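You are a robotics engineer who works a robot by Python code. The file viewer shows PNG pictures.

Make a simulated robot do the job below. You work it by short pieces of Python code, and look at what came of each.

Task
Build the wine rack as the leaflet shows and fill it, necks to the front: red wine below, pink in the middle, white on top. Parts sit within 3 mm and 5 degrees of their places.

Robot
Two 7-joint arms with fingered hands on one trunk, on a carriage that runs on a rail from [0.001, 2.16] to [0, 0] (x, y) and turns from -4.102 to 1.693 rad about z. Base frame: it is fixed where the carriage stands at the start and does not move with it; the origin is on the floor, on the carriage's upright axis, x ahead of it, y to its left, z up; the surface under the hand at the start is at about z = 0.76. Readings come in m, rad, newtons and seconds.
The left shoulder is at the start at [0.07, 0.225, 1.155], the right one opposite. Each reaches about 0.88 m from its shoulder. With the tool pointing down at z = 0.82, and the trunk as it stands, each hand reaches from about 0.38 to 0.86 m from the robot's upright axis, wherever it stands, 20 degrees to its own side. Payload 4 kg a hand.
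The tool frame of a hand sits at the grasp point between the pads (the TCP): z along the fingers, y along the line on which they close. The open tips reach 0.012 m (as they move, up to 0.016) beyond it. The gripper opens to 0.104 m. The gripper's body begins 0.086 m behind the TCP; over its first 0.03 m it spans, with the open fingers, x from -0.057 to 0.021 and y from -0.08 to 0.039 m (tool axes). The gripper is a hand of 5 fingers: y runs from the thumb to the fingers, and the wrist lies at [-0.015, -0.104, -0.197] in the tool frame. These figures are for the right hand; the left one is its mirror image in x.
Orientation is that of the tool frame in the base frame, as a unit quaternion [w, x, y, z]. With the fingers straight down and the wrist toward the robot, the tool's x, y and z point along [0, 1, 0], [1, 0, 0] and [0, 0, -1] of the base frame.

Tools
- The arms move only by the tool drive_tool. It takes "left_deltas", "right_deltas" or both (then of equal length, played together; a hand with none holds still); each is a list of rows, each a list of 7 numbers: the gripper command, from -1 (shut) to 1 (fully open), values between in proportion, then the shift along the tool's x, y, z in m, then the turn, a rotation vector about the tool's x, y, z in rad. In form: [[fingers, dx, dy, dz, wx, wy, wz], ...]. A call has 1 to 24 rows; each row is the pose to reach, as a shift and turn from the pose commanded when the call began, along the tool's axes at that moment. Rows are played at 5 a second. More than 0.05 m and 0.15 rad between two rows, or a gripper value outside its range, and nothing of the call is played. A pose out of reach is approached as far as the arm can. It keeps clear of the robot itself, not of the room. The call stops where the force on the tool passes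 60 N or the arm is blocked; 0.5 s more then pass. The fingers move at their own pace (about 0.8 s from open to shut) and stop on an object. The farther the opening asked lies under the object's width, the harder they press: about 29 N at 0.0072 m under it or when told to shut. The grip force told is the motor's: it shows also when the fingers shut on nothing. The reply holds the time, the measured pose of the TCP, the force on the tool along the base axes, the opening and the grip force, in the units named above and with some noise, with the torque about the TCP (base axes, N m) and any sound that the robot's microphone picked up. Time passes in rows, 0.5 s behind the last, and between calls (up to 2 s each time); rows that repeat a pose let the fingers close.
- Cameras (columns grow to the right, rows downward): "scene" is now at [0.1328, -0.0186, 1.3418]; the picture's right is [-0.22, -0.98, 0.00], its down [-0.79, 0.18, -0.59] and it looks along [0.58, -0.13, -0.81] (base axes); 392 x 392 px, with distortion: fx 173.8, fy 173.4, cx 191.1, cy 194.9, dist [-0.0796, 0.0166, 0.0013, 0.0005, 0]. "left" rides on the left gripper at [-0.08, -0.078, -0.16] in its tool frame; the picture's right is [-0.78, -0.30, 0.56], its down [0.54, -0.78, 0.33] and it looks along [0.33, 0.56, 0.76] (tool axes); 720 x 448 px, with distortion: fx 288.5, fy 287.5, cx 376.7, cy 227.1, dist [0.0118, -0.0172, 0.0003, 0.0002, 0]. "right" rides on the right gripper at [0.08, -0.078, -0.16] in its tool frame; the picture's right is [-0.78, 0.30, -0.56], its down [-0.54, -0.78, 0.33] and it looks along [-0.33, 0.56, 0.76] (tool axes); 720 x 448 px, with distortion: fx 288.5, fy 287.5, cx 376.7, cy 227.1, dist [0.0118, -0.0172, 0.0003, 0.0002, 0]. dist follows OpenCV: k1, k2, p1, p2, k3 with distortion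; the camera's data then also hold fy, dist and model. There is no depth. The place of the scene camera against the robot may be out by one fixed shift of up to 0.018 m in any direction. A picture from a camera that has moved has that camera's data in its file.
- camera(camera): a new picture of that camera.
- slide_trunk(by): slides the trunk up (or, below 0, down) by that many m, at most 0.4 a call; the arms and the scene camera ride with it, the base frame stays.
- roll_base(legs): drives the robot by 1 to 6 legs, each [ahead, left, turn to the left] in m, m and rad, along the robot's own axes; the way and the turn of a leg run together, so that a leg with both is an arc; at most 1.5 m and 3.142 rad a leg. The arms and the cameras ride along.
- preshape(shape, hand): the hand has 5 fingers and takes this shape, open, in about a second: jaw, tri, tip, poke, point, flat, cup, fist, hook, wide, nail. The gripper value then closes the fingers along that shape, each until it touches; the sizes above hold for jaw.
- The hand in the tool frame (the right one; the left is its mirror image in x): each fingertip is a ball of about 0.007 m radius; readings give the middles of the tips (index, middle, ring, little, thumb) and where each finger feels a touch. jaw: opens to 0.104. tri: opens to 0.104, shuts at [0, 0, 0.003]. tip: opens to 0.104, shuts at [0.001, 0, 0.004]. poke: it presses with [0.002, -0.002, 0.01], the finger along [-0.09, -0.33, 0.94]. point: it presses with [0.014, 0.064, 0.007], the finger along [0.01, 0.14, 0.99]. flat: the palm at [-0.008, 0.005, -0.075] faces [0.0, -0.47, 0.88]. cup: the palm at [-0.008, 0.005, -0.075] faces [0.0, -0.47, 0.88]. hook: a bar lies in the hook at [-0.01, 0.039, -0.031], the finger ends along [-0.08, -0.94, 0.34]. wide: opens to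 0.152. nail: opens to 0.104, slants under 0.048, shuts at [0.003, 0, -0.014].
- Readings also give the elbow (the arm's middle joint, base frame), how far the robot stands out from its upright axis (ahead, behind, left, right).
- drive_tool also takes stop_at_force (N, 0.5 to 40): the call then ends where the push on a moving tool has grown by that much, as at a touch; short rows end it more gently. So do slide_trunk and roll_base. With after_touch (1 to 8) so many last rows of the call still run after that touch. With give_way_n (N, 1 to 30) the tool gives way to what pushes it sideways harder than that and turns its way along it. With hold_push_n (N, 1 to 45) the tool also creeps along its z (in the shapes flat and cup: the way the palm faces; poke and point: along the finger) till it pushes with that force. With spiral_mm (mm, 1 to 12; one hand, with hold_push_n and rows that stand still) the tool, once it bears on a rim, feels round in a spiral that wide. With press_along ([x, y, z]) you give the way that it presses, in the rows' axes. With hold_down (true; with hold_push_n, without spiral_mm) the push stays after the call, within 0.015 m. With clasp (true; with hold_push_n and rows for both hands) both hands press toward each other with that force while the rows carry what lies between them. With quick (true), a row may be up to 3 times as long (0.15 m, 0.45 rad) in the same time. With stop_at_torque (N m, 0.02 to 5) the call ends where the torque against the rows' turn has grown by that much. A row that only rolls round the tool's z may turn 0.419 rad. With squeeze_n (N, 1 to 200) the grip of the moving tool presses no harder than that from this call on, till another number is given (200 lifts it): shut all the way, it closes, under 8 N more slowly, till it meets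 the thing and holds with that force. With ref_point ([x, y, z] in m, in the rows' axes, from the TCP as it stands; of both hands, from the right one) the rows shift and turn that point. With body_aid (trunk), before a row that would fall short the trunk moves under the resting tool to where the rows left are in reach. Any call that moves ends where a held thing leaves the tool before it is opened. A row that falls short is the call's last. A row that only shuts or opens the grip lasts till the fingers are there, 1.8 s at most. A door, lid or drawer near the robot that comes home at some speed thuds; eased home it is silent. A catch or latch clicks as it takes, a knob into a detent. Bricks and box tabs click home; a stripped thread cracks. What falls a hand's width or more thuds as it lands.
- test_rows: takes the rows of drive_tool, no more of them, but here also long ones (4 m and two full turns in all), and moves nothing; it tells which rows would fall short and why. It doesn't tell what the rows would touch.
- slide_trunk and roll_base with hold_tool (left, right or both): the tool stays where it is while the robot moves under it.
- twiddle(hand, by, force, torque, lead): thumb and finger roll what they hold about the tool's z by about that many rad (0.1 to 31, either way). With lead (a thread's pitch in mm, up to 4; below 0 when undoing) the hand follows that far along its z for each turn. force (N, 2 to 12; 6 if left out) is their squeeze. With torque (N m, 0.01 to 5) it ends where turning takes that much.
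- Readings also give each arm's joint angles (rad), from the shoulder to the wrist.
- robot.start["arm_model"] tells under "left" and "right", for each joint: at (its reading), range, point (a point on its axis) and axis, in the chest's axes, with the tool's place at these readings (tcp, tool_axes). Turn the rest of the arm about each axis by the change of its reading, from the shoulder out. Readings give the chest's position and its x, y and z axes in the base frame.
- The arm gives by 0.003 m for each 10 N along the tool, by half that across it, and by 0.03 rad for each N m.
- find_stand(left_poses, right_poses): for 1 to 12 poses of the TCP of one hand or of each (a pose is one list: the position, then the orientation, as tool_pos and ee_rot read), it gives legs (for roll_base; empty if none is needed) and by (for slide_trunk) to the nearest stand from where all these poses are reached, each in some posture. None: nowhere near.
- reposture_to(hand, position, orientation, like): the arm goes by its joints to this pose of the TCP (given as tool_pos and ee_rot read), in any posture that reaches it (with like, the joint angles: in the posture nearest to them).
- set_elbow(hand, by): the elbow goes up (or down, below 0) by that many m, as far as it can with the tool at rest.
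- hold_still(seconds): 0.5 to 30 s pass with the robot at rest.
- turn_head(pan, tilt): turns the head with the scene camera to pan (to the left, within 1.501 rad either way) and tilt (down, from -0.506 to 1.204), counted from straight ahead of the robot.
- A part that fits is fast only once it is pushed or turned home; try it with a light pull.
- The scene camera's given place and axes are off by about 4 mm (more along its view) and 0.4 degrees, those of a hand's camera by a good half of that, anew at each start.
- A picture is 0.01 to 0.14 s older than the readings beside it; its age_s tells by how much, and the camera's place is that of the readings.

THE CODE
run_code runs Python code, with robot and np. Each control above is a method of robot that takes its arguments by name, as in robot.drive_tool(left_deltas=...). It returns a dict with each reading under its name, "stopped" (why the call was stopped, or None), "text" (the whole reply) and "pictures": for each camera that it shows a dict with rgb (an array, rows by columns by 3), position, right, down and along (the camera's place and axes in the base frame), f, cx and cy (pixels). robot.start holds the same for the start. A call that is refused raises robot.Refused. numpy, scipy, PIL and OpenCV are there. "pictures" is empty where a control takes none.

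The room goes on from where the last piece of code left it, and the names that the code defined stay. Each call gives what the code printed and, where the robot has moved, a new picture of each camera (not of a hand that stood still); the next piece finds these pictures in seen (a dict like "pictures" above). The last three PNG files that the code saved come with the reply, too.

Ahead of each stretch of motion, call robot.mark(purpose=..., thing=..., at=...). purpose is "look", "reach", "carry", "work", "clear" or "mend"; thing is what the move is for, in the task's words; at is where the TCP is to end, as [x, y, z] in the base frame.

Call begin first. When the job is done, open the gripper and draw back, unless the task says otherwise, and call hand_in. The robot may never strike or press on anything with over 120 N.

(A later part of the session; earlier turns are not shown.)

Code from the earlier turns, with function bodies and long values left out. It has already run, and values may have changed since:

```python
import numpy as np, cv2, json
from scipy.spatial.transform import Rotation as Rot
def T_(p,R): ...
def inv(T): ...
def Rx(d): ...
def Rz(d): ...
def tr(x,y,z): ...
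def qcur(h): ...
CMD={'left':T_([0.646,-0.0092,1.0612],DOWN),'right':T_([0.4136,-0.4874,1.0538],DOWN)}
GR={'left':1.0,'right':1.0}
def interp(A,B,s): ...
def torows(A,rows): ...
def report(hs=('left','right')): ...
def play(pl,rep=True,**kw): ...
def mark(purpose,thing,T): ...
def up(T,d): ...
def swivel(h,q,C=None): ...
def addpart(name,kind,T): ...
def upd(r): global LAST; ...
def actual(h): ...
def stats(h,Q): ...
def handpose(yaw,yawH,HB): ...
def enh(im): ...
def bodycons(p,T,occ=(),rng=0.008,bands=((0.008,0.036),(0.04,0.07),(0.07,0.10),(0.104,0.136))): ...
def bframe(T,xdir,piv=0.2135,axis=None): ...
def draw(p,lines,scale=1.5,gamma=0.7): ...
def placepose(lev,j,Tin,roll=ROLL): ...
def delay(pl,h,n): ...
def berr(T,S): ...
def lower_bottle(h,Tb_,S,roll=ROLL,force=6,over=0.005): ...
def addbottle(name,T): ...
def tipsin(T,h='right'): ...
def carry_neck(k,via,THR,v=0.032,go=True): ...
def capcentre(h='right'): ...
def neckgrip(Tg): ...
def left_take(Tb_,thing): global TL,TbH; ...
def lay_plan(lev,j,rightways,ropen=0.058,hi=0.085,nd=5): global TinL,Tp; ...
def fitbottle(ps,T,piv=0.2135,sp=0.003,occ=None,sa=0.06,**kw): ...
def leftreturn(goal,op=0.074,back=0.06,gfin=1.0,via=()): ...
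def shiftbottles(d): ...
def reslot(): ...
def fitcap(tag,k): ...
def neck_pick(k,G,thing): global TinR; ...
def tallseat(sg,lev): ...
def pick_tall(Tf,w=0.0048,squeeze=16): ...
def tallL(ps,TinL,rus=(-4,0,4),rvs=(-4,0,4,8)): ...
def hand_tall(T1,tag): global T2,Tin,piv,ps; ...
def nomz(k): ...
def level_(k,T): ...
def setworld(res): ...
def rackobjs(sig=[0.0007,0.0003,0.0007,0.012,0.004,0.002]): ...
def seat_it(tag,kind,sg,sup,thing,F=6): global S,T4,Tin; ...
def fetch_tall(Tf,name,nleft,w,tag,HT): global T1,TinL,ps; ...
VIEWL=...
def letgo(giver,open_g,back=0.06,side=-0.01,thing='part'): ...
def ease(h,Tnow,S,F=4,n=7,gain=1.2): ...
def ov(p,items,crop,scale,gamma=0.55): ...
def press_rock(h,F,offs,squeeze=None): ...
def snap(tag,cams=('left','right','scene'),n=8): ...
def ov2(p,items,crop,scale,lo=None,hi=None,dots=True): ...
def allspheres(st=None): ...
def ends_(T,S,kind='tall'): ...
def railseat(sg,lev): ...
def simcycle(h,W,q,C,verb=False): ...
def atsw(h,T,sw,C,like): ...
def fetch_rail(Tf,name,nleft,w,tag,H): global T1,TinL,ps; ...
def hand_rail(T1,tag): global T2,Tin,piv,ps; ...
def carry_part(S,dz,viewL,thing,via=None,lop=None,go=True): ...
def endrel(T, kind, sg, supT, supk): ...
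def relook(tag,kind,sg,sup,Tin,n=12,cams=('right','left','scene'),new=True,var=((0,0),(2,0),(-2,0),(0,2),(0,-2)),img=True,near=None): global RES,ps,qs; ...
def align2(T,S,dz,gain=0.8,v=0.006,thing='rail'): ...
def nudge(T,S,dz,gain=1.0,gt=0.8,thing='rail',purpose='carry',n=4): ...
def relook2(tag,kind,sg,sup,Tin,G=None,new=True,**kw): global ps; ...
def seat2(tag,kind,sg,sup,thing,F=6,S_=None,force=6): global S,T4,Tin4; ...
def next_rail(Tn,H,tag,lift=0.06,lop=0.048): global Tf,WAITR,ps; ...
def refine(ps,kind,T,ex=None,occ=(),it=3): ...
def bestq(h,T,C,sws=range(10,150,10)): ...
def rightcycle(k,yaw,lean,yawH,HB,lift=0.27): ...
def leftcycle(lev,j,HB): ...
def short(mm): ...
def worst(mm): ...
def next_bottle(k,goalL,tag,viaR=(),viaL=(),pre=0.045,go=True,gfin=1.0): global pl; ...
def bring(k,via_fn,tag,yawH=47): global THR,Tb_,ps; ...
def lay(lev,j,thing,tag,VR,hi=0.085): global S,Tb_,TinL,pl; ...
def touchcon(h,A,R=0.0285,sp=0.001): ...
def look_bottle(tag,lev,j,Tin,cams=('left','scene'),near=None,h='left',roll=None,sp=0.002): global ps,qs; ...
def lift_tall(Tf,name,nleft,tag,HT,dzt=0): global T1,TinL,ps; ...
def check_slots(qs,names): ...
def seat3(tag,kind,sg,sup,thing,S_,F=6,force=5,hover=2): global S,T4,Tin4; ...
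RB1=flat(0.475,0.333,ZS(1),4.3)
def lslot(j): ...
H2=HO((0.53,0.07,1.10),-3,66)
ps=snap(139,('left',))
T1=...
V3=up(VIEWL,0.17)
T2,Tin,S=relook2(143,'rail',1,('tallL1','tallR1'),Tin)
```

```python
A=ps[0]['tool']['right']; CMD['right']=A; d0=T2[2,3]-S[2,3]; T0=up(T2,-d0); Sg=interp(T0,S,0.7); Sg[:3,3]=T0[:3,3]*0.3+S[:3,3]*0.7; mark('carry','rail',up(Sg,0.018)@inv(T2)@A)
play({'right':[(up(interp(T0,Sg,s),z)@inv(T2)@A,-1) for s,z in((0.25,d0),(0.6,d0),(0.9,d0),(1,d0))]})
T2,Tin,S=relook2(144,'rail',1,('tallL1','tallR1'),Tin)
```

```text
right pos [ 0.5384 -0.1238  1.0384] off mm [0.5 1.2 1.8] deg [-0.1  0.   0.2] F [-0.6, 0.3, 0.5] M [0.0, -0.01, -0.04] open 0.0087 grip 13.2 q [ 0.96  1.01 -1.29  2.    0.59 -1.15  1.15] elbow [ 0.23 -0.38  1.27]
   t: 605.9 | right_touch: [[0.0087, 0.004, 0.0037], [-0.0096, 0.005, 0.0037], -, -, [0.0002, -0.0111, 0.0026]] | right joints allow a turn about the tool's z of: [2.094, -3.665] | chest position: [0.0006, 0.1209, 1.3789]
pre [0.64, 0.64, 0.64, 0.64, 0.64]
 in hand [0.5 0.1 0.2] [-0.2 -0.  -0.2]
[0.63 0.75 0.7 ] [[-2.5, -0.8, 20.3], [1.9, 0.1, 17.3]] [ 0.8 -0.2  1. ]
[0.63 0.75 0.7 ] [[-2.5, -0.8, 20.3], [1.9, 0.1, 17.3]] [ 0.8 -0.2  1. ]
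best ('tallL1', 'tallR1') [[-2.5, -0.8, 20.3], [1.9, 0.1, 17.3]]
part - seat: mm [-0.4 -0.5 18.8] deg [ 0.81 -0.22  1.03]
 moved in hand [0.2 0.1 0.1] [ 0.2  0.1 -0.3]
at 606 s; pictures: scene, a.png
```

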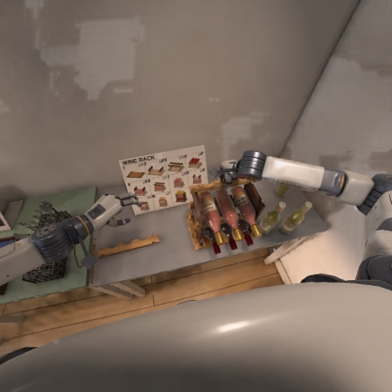

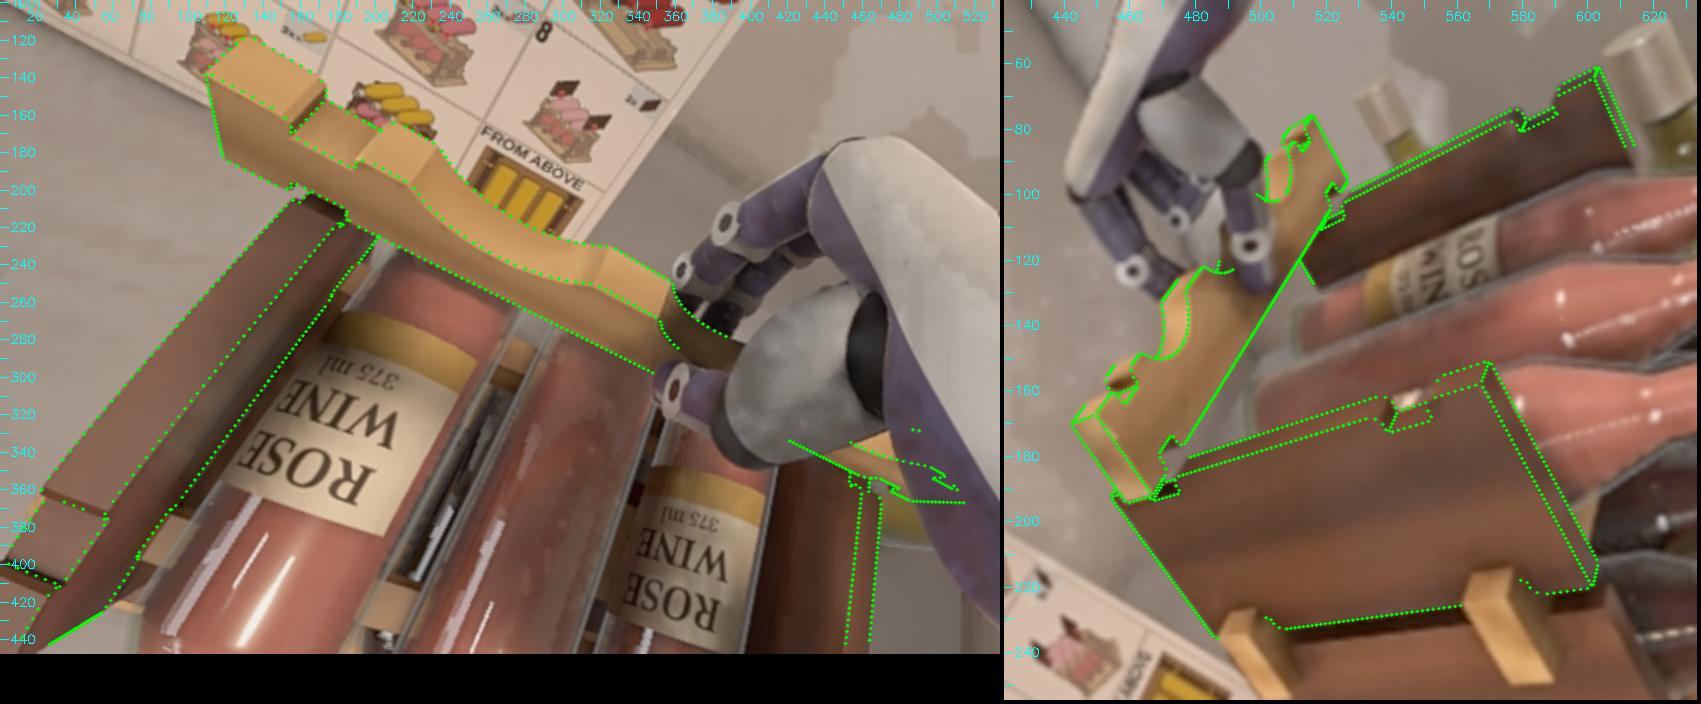

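```python
A=ps[0]['tool']['right']; CMD['right']=A; d0=T2[2,3]-S[2,3]; T0=up(T2,-d0); Sg=S.copy(); Sg[:3,3]=T0[:3,3]*0.25+S[:3,3]*0.75; mark('carry','rail',up(Sg,0.013)@inv(T2)@A)
play({'right':[(up(interp(T0,Sg,s),z)@inv(T2)@A,-1) for s,z in((0.5,d0),(1,0.018),(1,0.0158),(1,0.0135))]})
T2,Tin,S=relook2(145,'rail',1,('tallL1','tallR1'),Tin)
E=endrel(T2,'rail',1,[RES['tallL1'],RES['tallR1']],'tall')
if np.abs(E[:,:2]).max()<1.6: seat3(146,'rail',1,('tallL1','tallR1'),'rail',S,hover=1)
```

```text
right pos [ 0.5371 -0.1253  1.0336] off mm [-1.3 -1.6  1.7] deg [-0.1 -0.  -0.1] F [-0.2, 0.5, -0.1] M [-0.01, -0.01, -0.01] open 0.0087 grip 14.1 q [ 0.96  1.   -1.3   2.    0.57 -1.18  1.17] elbow [ 0.23 -0.38  1.27]
   t: 607.0 | right_touch: [[0.0082, 0.0045, 0.0033], [-0.0094, 0.0053, 0.0037], -, -, [-0.0007, -0.01, 0.0028]] | right joints allow a turn about the tool's z of: [2.094, -3.84] | chest position: [0.0005, 0.1208, 1.3789]
pre [0.64, 0.64, 0.64, 0.64, 0.21]
 in hand [-1.2  0.1 -0.1] [-0.  -1.1  0.4]
[0.65 0.76 0.73] [[1.5, -0.5, 13.8], [-3.5, 1.0, 15.4]] [-0.4  0.  -1.2]
[0.65 0.76 0.73] [[1.5, -0.5, 13.8], [-3.5, 1.0, 15.4]] [-0.4 -0.  -1.2]
best ('tallL1', 'tallR1') [[1.5, -0.5, 13.8], [-3.5, 1.0, 15.4]]
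part - seat: mm [-1.   0.3 14.6] deg [-0.4   0.01 -1.21]
 moved in hand [ 0.  -0.3 -0.1] [-0.   0.1 -0.1]
at 607 s; pictures: scene, right, a.png
```

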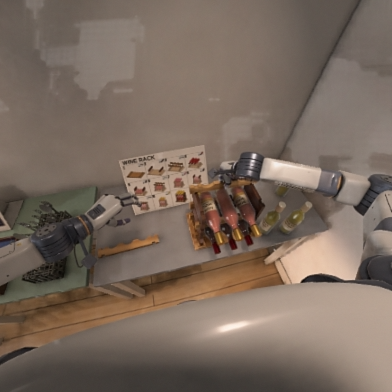

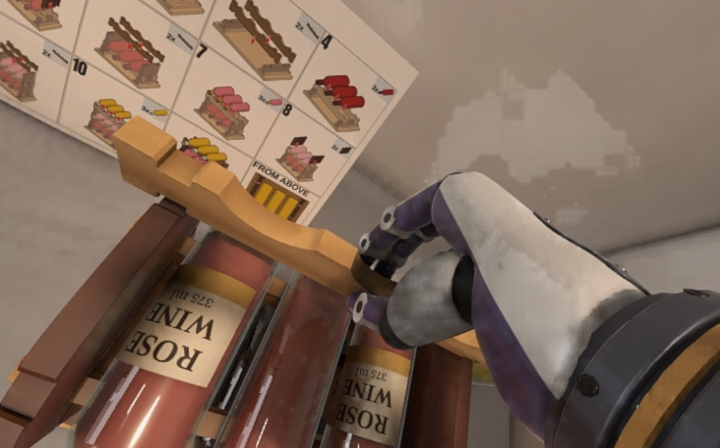

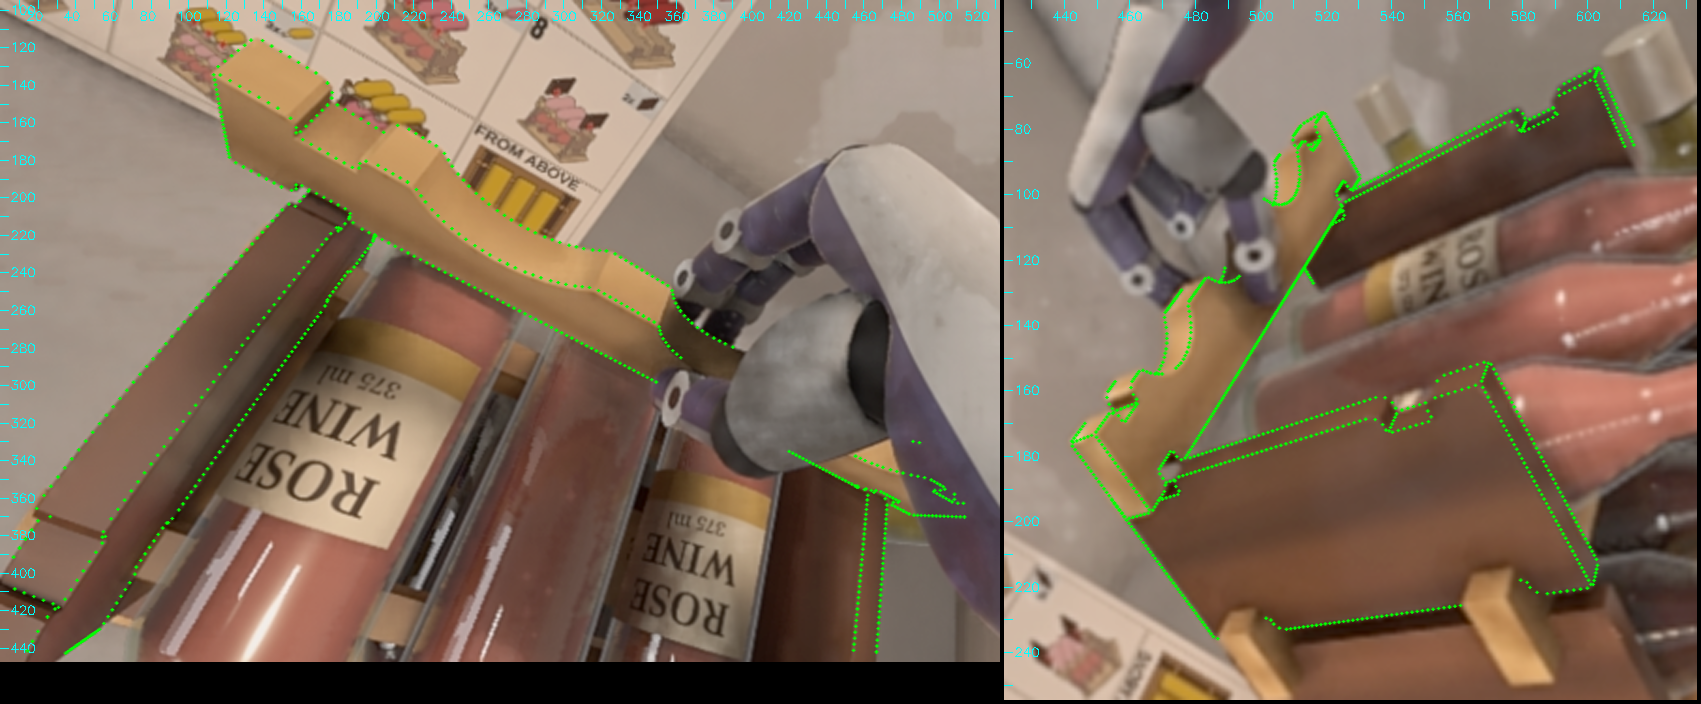

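```python
T0=up(T2,-(T2[2,3]-S[2,3])); S_=interp(T0,S,0.7); S_[:3,3]=T0[:3,3]*0.15+S[:3,3]*0.85; print(endrel(S_,'rail',1,[RES['tallL1'],RES['tallR1']],'tall').round(1))
seat3(146,'rail',1,('tallL1','tallR1'),'rail',S_,hover=2,force=4.5)
```

```text
[[ 0.6 -0.7 -0.2]
 [-0.9  0.8  0.2]]
right pos [ 0.539  -0.1251  1.0276] off mm [ 0.5 -0.2  0.5] deg [-0.  0.  0.] F [-0.6, 1.7, 0.7] M [0.05, 0.0, -0.01] open 0.0077 grip 14.1 q [ 0.95  1.   -1.3   1.98  0.56 -1.16  1.16] elbow [ 0.23 -0.38  1.27]
   t: 609.0 | right_touch: [[0.0086, 0.0039, 0.0038], [-0.0089, 0.0033, 0.0036], -, -, [-0.0001, -0.0103, 0.0035]] | right joints allow a turn about the tool's z of: [2.094, -3.665] | chest position: [0.0003, 0.121, 1.3788] | stopped in row 8 (right hand): the force on the tool changed by as much as was asked; the commanded pose now lies on the row's line, as far along as the tool got
part - seat: mm [0.7 0.  8.5] deg [-0.32 -0.01 -0.69]
pre [0.64, 0.49, 0.18, 0.17, 0.15]
 in hand [0.8 0.1 0.4] [-0.9 -2.9 -0.3]
[0.64 0.78 0.73] [[7.3, -0.3, 8.3], [-7.3, 0.7, 8.1]] [ 0.   0.9 -3.5]
[0.64 0.79 0.73] [[7.3, -0.3, 8.3], [-7.3, 0.7, 8.1]] [ 0.   0.9 -3.5]
best ('tallL1', 'tallR1') [[7.3, -0.3, 8.3], [-7.3, 0.7, 8.1]]
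part - seat: mm [0.2 0.2 8.2] deg [ 0.03  0.86 -3.49]
 moved in hand [-0.  -0.2 -0.1] [-0.   0.  -0.1]
at 609 s; pictures: scene, right, a.png
```

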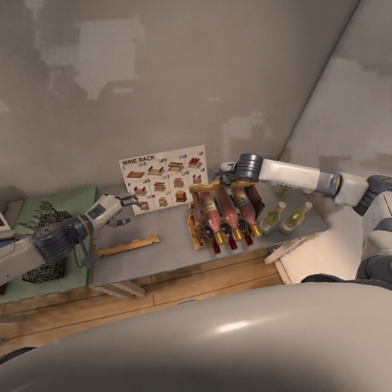

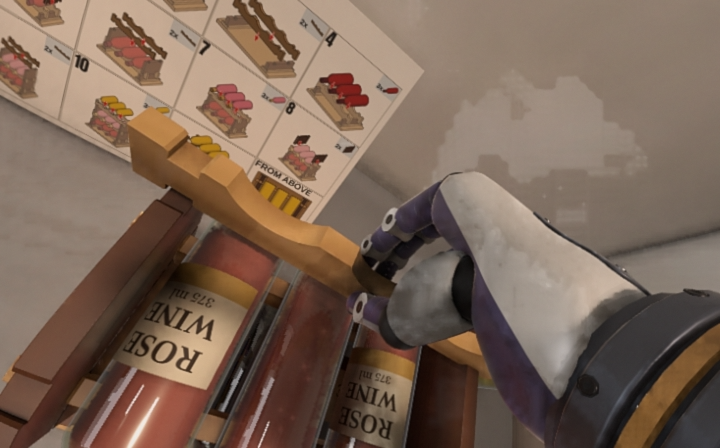

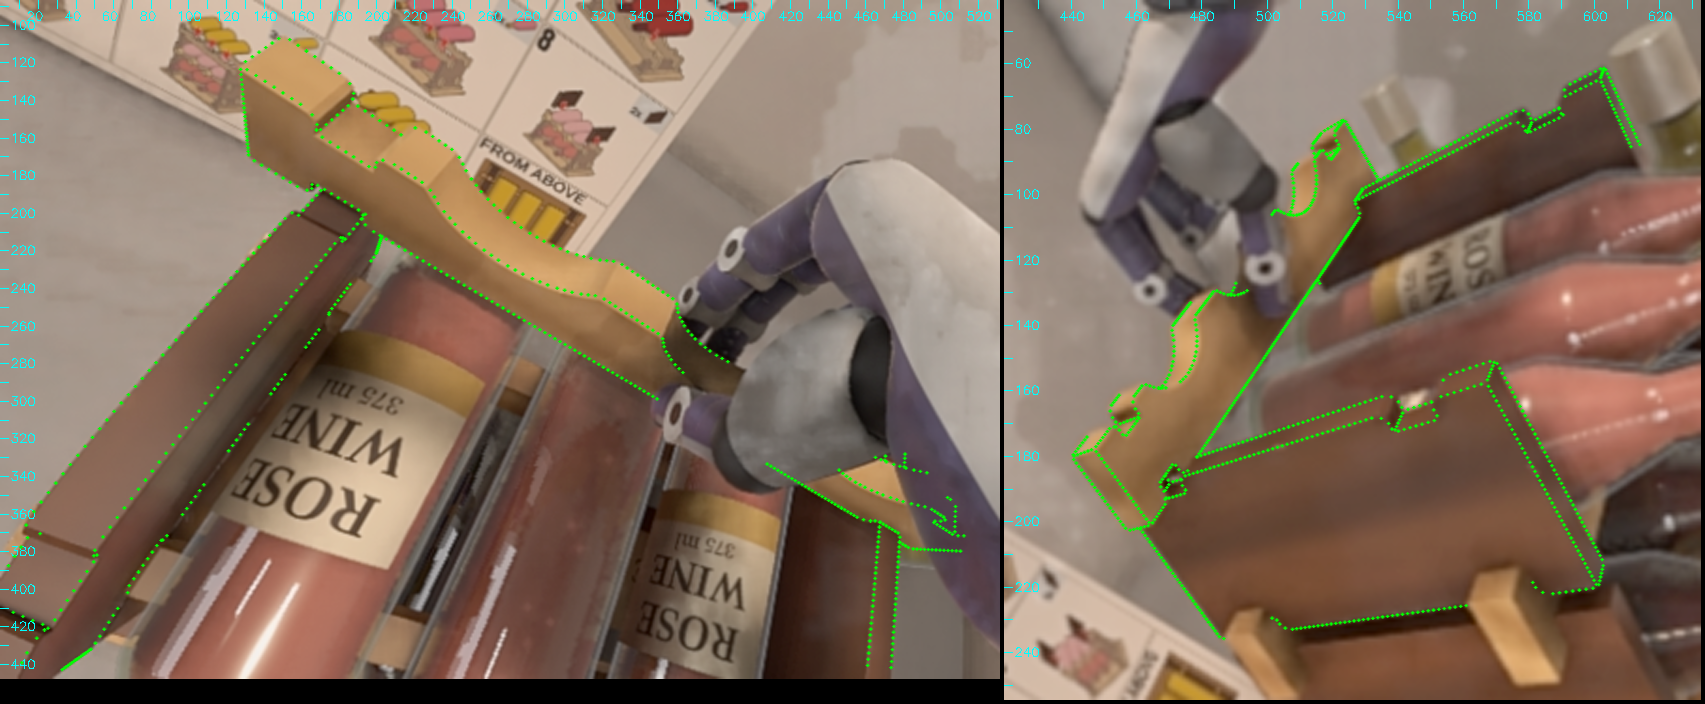

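```python
def sweep_in(T,S,F=2.5,gain=1.45,n=8,stay=3,thing='rail'):
    A=actual('right'); dz=T[2,3]-S[2,3]; T0=up(T,-dz); yaw=Rot.from_matrix((S@inv(T0))[:3,:3]).as_rotvec()[2]; d=(S[:3,3]-T0[:3,3])*[1,1,0]; c=T[:3,3]
    pose=lambda s: T_(c+d*min(1,s),Rz(np.degrees(yaw)*s))@T_(-c,np.eye(3))@A
    rows=torows(A,[(pose(gain*min(1,(i+1)/n)),GR['right']) for i in range(n+stay)]); dn=A[:3,:3].T@np.array([0,0,-1.]); mark('work',thing,up(A,-dz))
    r=robot.drive_tool(right_deltas=rows,hold_push_n=F,press_along=[float(x) for x in dn]); upd(r); A2=actual('right'); CMD['right']=A2
    print('stopped:',r['stopped'],'| moved mm',((A2[:3,3]-A[:3,3])*1e3).round(1)); report(('right',)); return A2[2,3]-A[2,3]
sweep_in(T2,S)
T2,Tin,S=relook2(147,'rail',1,('tallL1','tallR1'),Tin)
```

```text
stopped: None | moved mm [ 1.2 -0.8 -0. ]
right pos [ 0.5392 -0.1261  1.0284] off mm [-0.4 -0.4  1.4] deg [ 0. -0. -0.] F [-0.7, 0.6, 3.3] M [-0.01, 0.05, -0.07] open 0.0077 grip 14.0 q [ 0.95  1.01 -1.3   1.97  0.58 -1.12  1.12] elbow [ 0.23 -0.38  1.27]
   t: 611.8 | left_mean force: [-0.22, -0.06, -0.17] | right_mean force: [-0.87, 0.84, 2.47] | right_touch: [[0.0083, 0.0037, 0.004], [-0.0093, 0.0038, 0.0034], -, -, [-0.0001, -0.0097, 0.0029]] | right joints allow a turn about the tool's z of: [2.094, -3.665] | chest position: [-0.0001, 0.1218, 1.3784]
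pre [0.64, 0.56, 0.55, 0.55, 0.49]
 in hand [ 0.6 -0.2  0. ] [-0.7 -4.5 -0.1]
[0.62 0.79 0.73] [[6.9, -0.4, 8.5], [-6.4, -0.3, 8.1]] [ 0.1  0.4 -3.2]
[0.62 0.79 0.73] [[6.9, -0.4, 8.5], [-6.4, -0.3, 8.1]] [ 0.1  0.3 -3.2]
best ('tallL1', 'tallR1') [[6.9, -0.4, 8.5], [-6.4, -0.3, 8.1]]
part - seat: mm [ 0.4 -0.4  8.3] deg [ 0.06  0.38 -3.18]
 moved in hand [ 0.1 -0.   0. ] [ 0.1  0.1 -0.2]
at 612 s; pictures: scene, a.png
```

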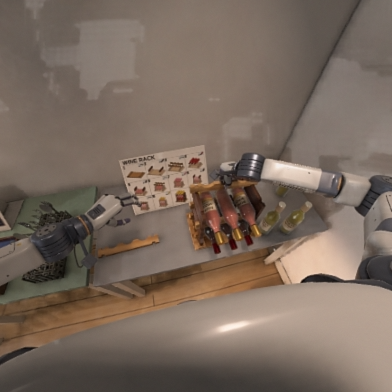

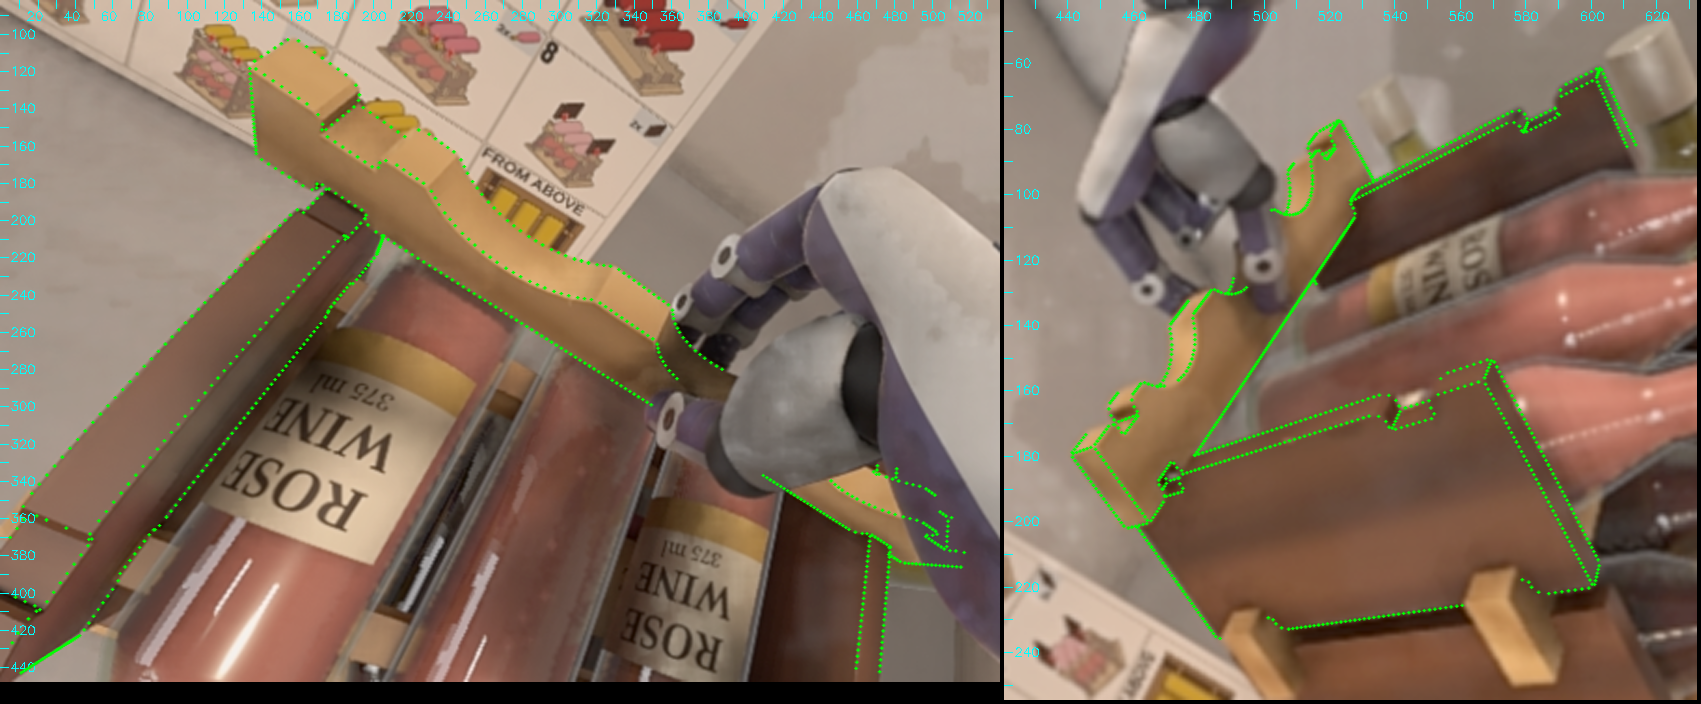

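```python
dzm=sweep_in(T2,S,F=1.0,gain=0.9,n=7,stay=4)
T2,Tin,S=relook2(148,'rail',1,('tallL1','tallR1'),Tin)
```

```text
stopped: None | moved mm [-0.9 -0.4 -0.8]
right pos [ 0.5386 -0.1261  1.0262] off mm [-0.1 -0.  -0.1] deg [-0.   0.   0.1] F [0.2, -0.8, -0.6] M [-0.02, 0.0, -0.03] open 0.0074 grip 14.2 q [ 0.95  1.02 -1.3   1.97  0.6  -1.09  1.07] elbow [ 0.23 -0.39  1.27]
   t: 614.1 | left_mean force: [0.13, 0.15, -0.16] | right_mean force: [-0.09, 0.17, 0.21] | right_touch: [[0.0079, 0.0042, 0.0043], [-0.0079, 0.0045, 0.0043], -, -, [-0.0011, -0.0102, 0.0033]] | right joints allow a turn about the tool's z of: [2.094, -3.665] | chest position: [0.0012, 0.1215, 1.3791]
pre [0.67, 0.67, 0.67, 0.67, 0.33]
 in hand [ 0.4  0.3 -0.1] [-0.2  0.9  0.5]
[0.67 0.76 0.63] [[-1.1, -0.7, 7.0], [0.2, 0.4, 8.0]] [-0.3  1.   0.3]
[0.67 0.77 0.63] [[-1.1, -0.7, 7.1], [0.2, 0.4, 8.0]] [-0.3  1.   0.3]
best ('tallL1', 'tallR1') [[-1.1, -0.7, 7.1], [0.2, 0.4, 8.0]]
part - seat: mm [-0.2 -0.1  7.5] deg [-0.29  0.95  0.32]
 moved in hand [ 0.  -0.1 -0.1] [ 0.   0.  -0.1]
at 614 s; pictures: scene, a.png
```

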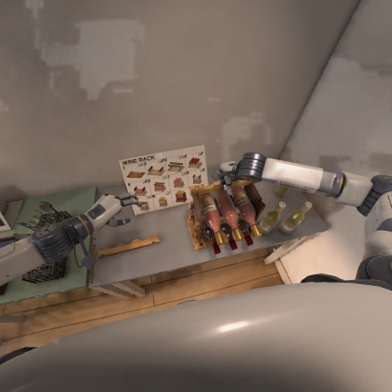

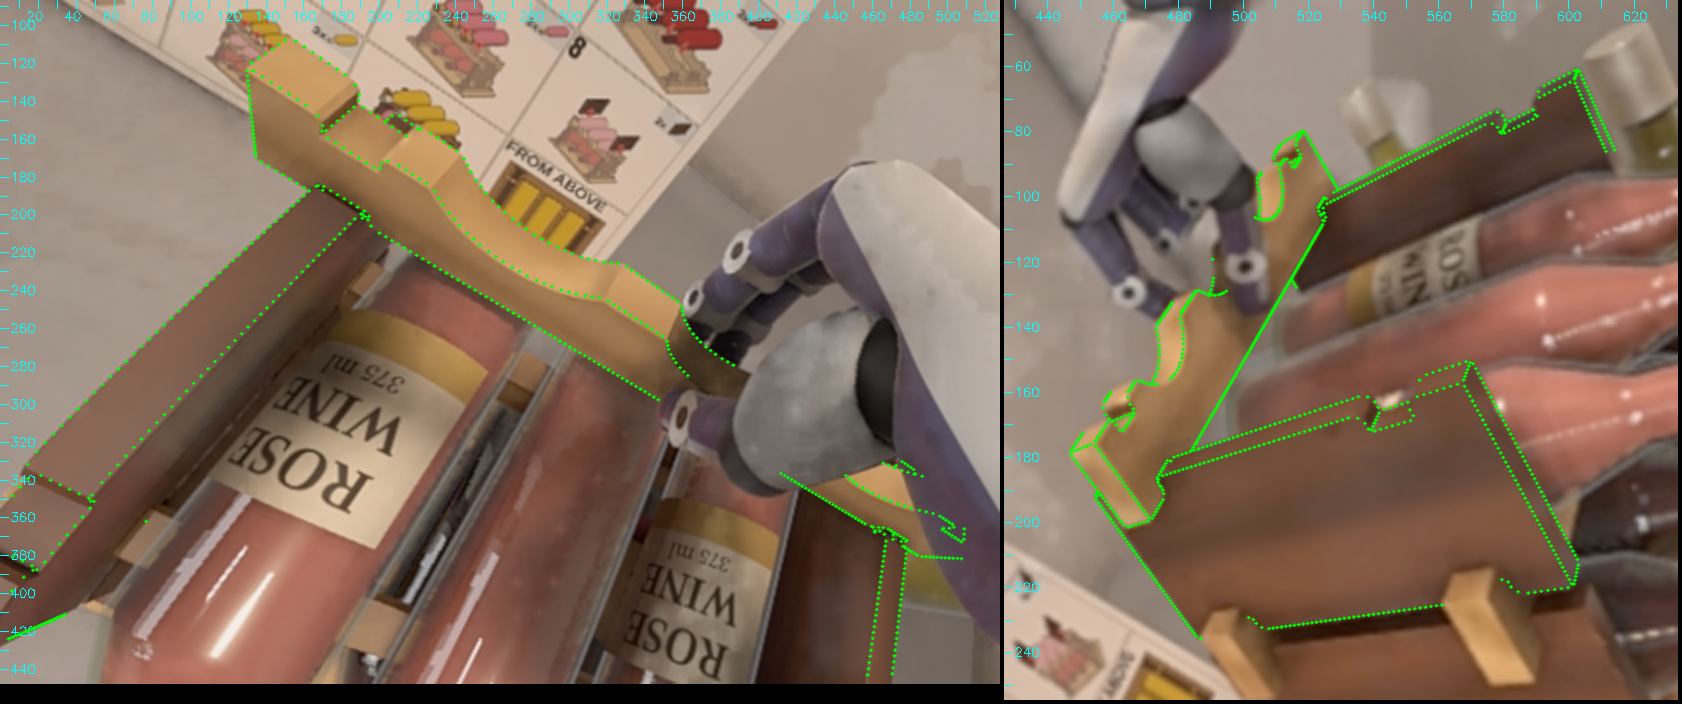

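```python
T0=up(T2,-(T2[2,3]-S[2,3])); S_=tr(0.0004,0,0)@T0
seat3(149,'rail',1,('tallL1','tallR1'),'rail',S_,hover=1,force=6)
```

```text
right pos [ 0.5399 -0.1268  1.0226] off mm [0.4 0.1 0.4] deg [-0.   0.1  0.1] F [-2.0, 0.6, 2.4] M [0.01, 0.04, -0.07] open 0.0075 grip 14.3 q [ 0.94  1.01 -1.3   1.96  0.6  -1.08  1.07] elbow [ 0.23 -0.38  1.27]
   t: 616.0 | right_touch: [[0.008, 0.0048, 0.0045], [-0.009, 0.0048, 0.0046], -, -, [-0.0016, -0.01, 0.003]] | right joints allow a turn about the tool's z of: [2.094, -3.665] | chest position: [0.0007, 0.1215, 1.3783] | stopped in row 7 (right hand): the force on the tool changed by as much as was asked; the commanded pose now lies on the row's line, as far along as the tool got
part - seat: mm [ 0.5 -0.9  3.4] deg [-0.29  0.88  0.37]
stopped: None | moved mm [ 0.2  0.  -0.4]
right pos [ 0.5401 -0.1268  1.0222] off mm [0.4 0.1 0.5] deg [-0.   0.   0.1] F [-1.1, 1.7, 5.2] M [0.01, 0.02, -0.09] open 0.0071 grip 13.9 q [ 0.94  1.01 -1.3   1.96  0.59 -1.08  1.07] elbow [ 0.23 -0.38  1.27]
   t: 617.2 | left_mean force: [0.15, -0.34, -0.12] | right_mean force: [-1.78, 1.35, 4.78] | right_touch: [[0.0075, 0.0035, 0.0043], [-0.0082, 0.003, 0.0035], -, -, [-0.0009, -0.0105, 0.0032]] | right joints allow a turn about the tool's z of: [2.094, -3.665] | chest position: [0.0002, 0.122, 1.3784]
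pre [0.65, 0.65, 0.65, 0.65, 0.56]
 in hand [-0.2  0.7  0.8] [-0.2 -0.4  1.5]
[0.64 0.75 0.62] [[-0.7, -0.2, 0.8], [-0.8, 0.0, 6.8]] [-1.5  0.9 -0. ]
[0.63 0.75 0.63] [[-0.7, -0.2, 0.8], [-0.7, 0.0, 6.8]] [-1.5  0.8 -0. ]
best ('tallL1', 'tallR1') [[-0.7, -0.2, 0.8], [-0.8, 0.0, 6.8]]
part - seat: mm [-0.5  0.2  3.8] deg [-1.53  0.86 -0.03]
 moved in hand [ 0.1 -0.1 -0. ] [ 0.1  0.1 -0.2]
at 617 s; pictures: scene, right, a.png
```

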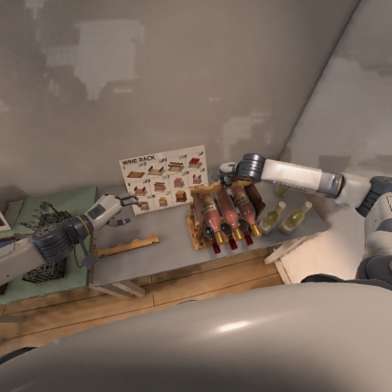

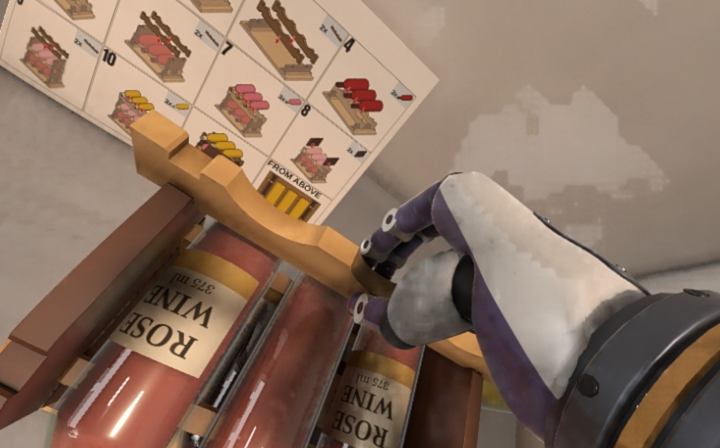

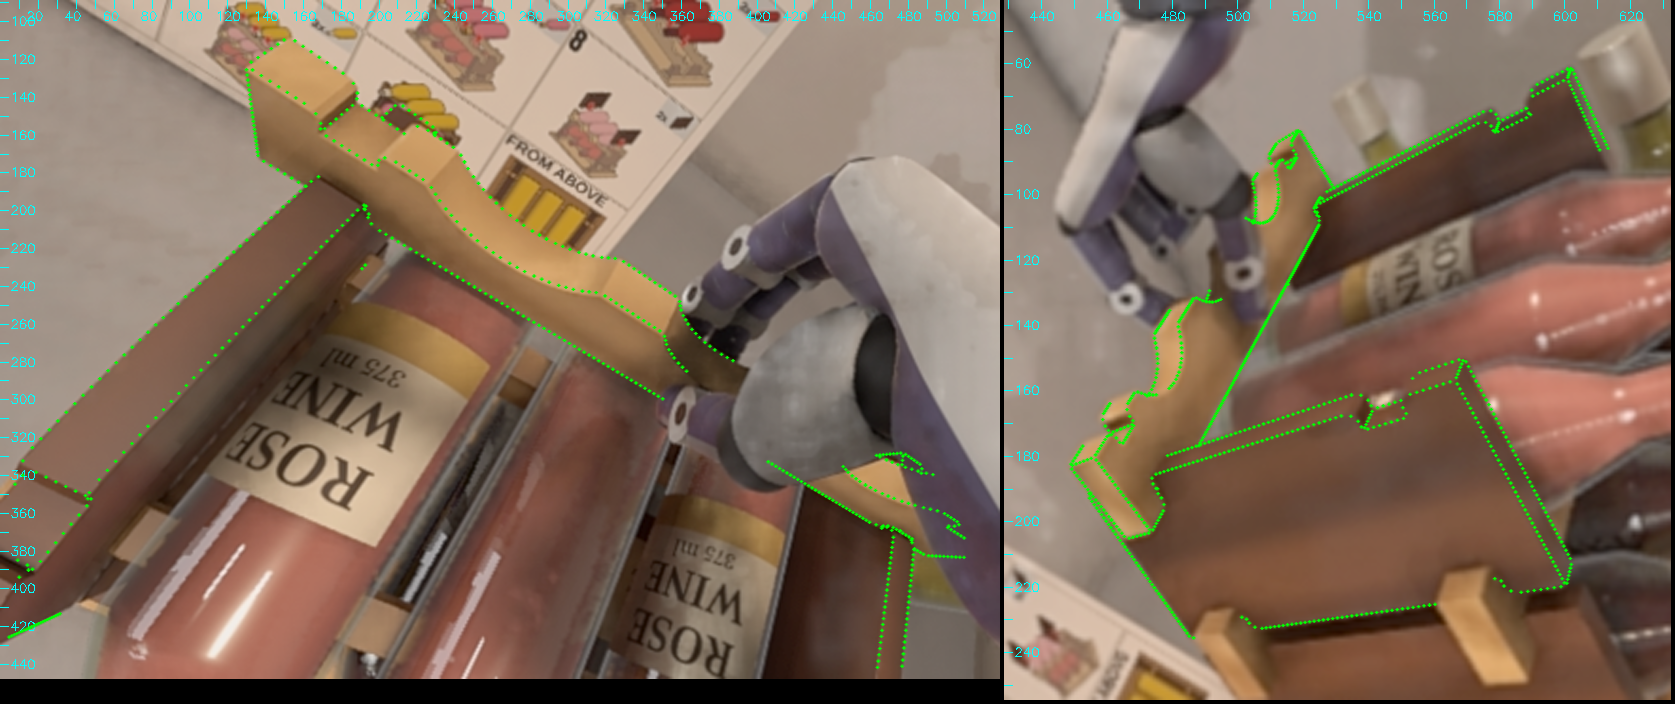

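```python
def wiggle(dx,dy,yaw,F,n=6,stay=4,thing='rail',roll=0):
    A=actual('right'); c=A[:3,3]
    pose=lambda s: T_(c+np.array([dx,dy,0])*s,Rz(yaw*s)@Rx(roll*s))@T_(-c,np.eye(3))@A
    rows=torows(A,[(pose(min(1,(i+1)/n)),GR['right']) for i in range(n+stay)]); dn=A[:3,:3].T@np.array([0,0,-1.]); mark('work',thing,up(A,-0.003))
    r=robot.drive_tool(right_deltas=rows,hold_push_n=F,press_along=[float(x) for x in dn]); upd(r); A2=actual('right'); CMD['right']=A2
    print('stopped:',r['stopped'],'| moved mm',((A2[:3,3]-A[:3,3])*1e3).round(1)); report(('right',))
wiggle(-0.0012,0.0004,-5,3.5,roll=0.5)
T2,Tin,S=relook2(150,'rail',1,('tallL1','tallR1'),Tin)
```

```text
stopped: None | moved mm [-1.3  0.9 -2.8]
right pos [ 0.5392 -0.1259  1.0201] off mm [0.8 0.1 1.2] deg [-0.1 -0.1  0. ] F [-0.4, 1.0, 2.4] M [-0.01, 0.01, -0.05] open 0.0071 grip 14.1 q [ 0.92  1.   -1.29  1.97  0.55 -1.13  1.17] elbow [ 0.23 -0.38  1.26]
   t: 619.5 | left_mean force: [-0.14, 0.1, 0.13] | right_mean force: [-0.34, 1.09, 3.27] | right_touch: [[0.0064, 0.0036, 0.0039], [-0.0092, 0.0057, 0.0041], -, -, [-0.0007, -0.0094, 0.0033]] | right joints allow a turn about the tool's z of: [2.094, -3.665] | chest position: [0.0008, 0.1218, 1.3784]
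pre [0.63, 0.26, 0.17, 0.16, 0.16]
 in hand [ 0.5 -0.3  0.3] [-0.5  4.4  0.6]
[0.63 0.75 0.66] [[-0.4, -0.4, 0.5], [-0.5, -0.0, 0.3]] [-0.   0.8 -0. ]
[0.63 0.75 0.66] [[-0.4, -0.4, 0.5], [-0.5, -0.0, 0.3]] [-0.   0.8 -0. ]
best ('tallL1', 'tallR1') [[-0.4, -0.4, 0.5], [-0.5, -0.0, 0.3]]
part - seat: mm [-0.3 -0.2  0.4] deg [-0.03  0.8  -0.02]
 moved in hand [0.1 0.2 0.1] [ 0.2  0.  -0.1]
at 619 s; pictures: scene, right, a.png
```

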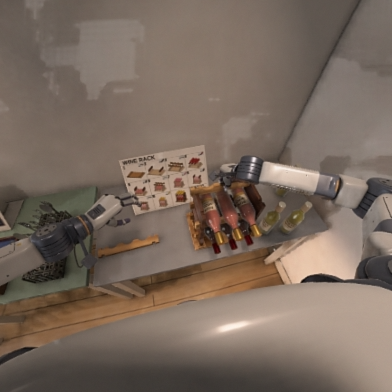

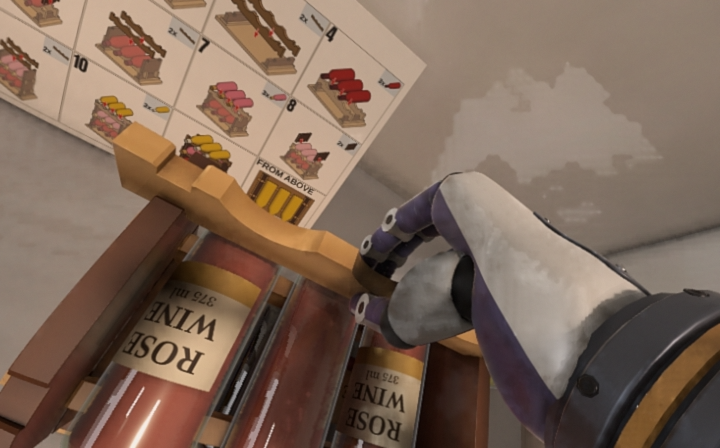

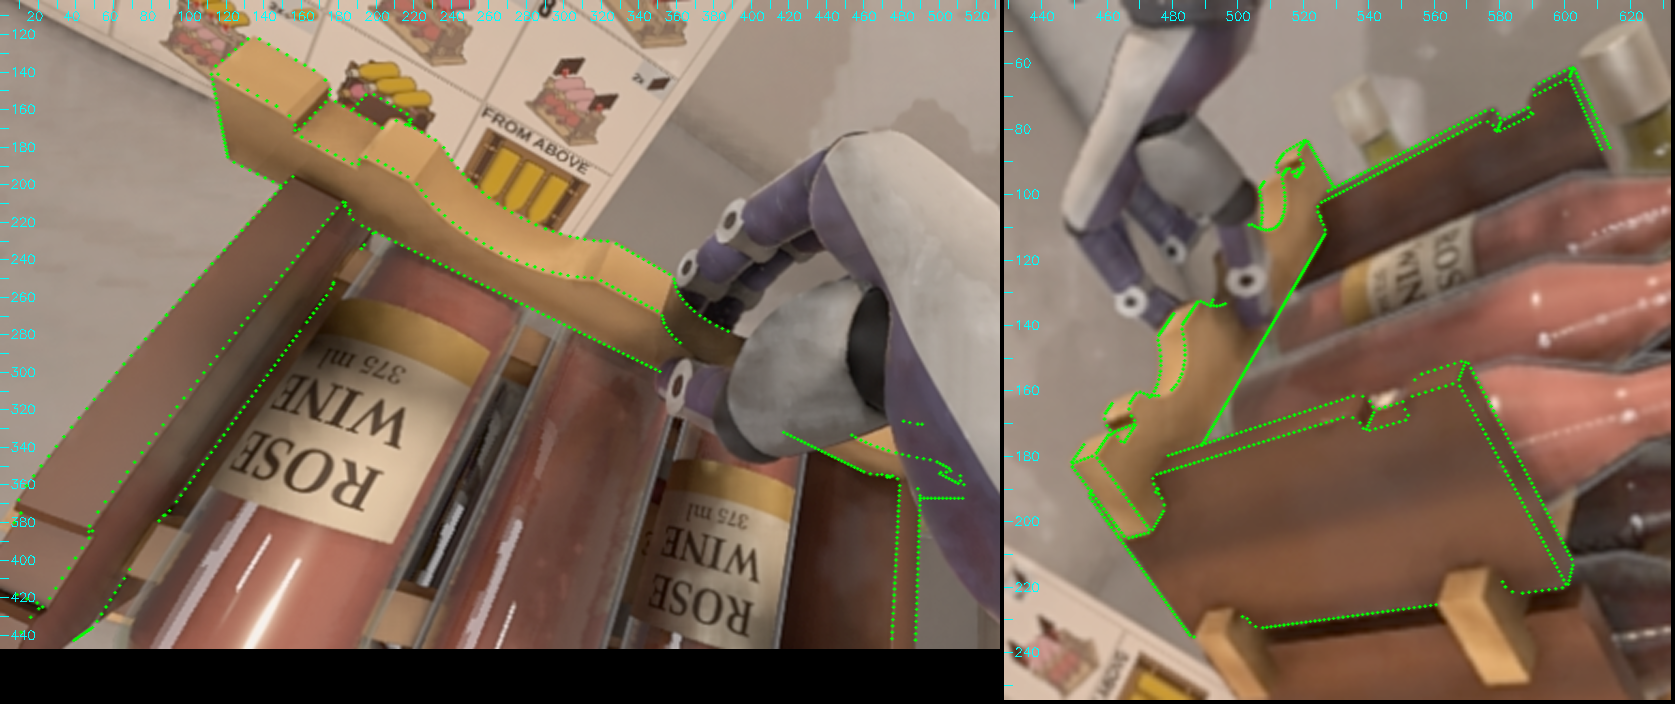

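```python
addpart('railB2','rail',level_('railB2',interp(T2,S,0.5)))
print(next_rail(RB1,H2,151)); print('swivel',swivel('left',qcur('left')))
```

```text
rows 13 self (0.227, 'finger0.1', 'cam', 0)
  left margin 0.29 err 0.0002 0.000 q [ 0.46  0.93 -1.31  1.66  0.03 -0.77  1.46] sw 92 elbow [0.18 0.61 1.18]
  right margin 0.26 err 0.0000 0.000 q [ 1.33  0.37 -1.2   1.54  1.12 -1.74  1.1 ] sw 69 elbow [ 0.38 -0.21  1.31]
  near: [('r', 'railB2', 0.007, 'thumb.0', 0), ('l', 'RB', 0.022, 'finger0.0', 11), ('r', 's1M', 0.023, 'finger1.0', 0), ('l', 'table', 0.035, 'finger0.0', 11)]
  test: every row is in reach
left pos [0.4636 0.4075 0.8063] off mm [ 0.6  1.2 -0. ] deg [-0.3  0.2 -0. ] F [-0.4, 0.0, -0.5] M [0.03, 0.0, 0.0] open 0.049 grip 0.0 q [ 0.44  0.93 -1.28  1.65  0.04 -0.76  1.44] elbow [0.17 0.61 1.18]
right pos [0.5606 0.0689 1.1666] off mm [ 0.1  0.5 -1.9] deg [-0.1  0.5  0. ] F [-0.3, -0.1, -0.5] M [0.0, -0.02, -0.01] open 0.0401 grip 0.1 q [ 1.32  0.36 -1.18  1.53  1.11 -1.76  1.09] elbow [ 0.38 -0.21  1.3 ]
   t: 622.5 | left joints allow a turn about the tool's z of: [5.76, -3.316] | right joints allow a turn about the tool's z of: [1.571, -2.269] | chest position: [0.0011, 0.1204, 1.3795]
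 fit railtop n [152] med 0.34 moved [-4.1 -2.5 -1. ] sd [0.14 0.06 0.04]
[0.4722 0.3369 0.7665] yaw 3.29 0.7306667991737997
True
swivel 91.26435106994266
at 623 s; pictures: scene, right, left, b.png
```

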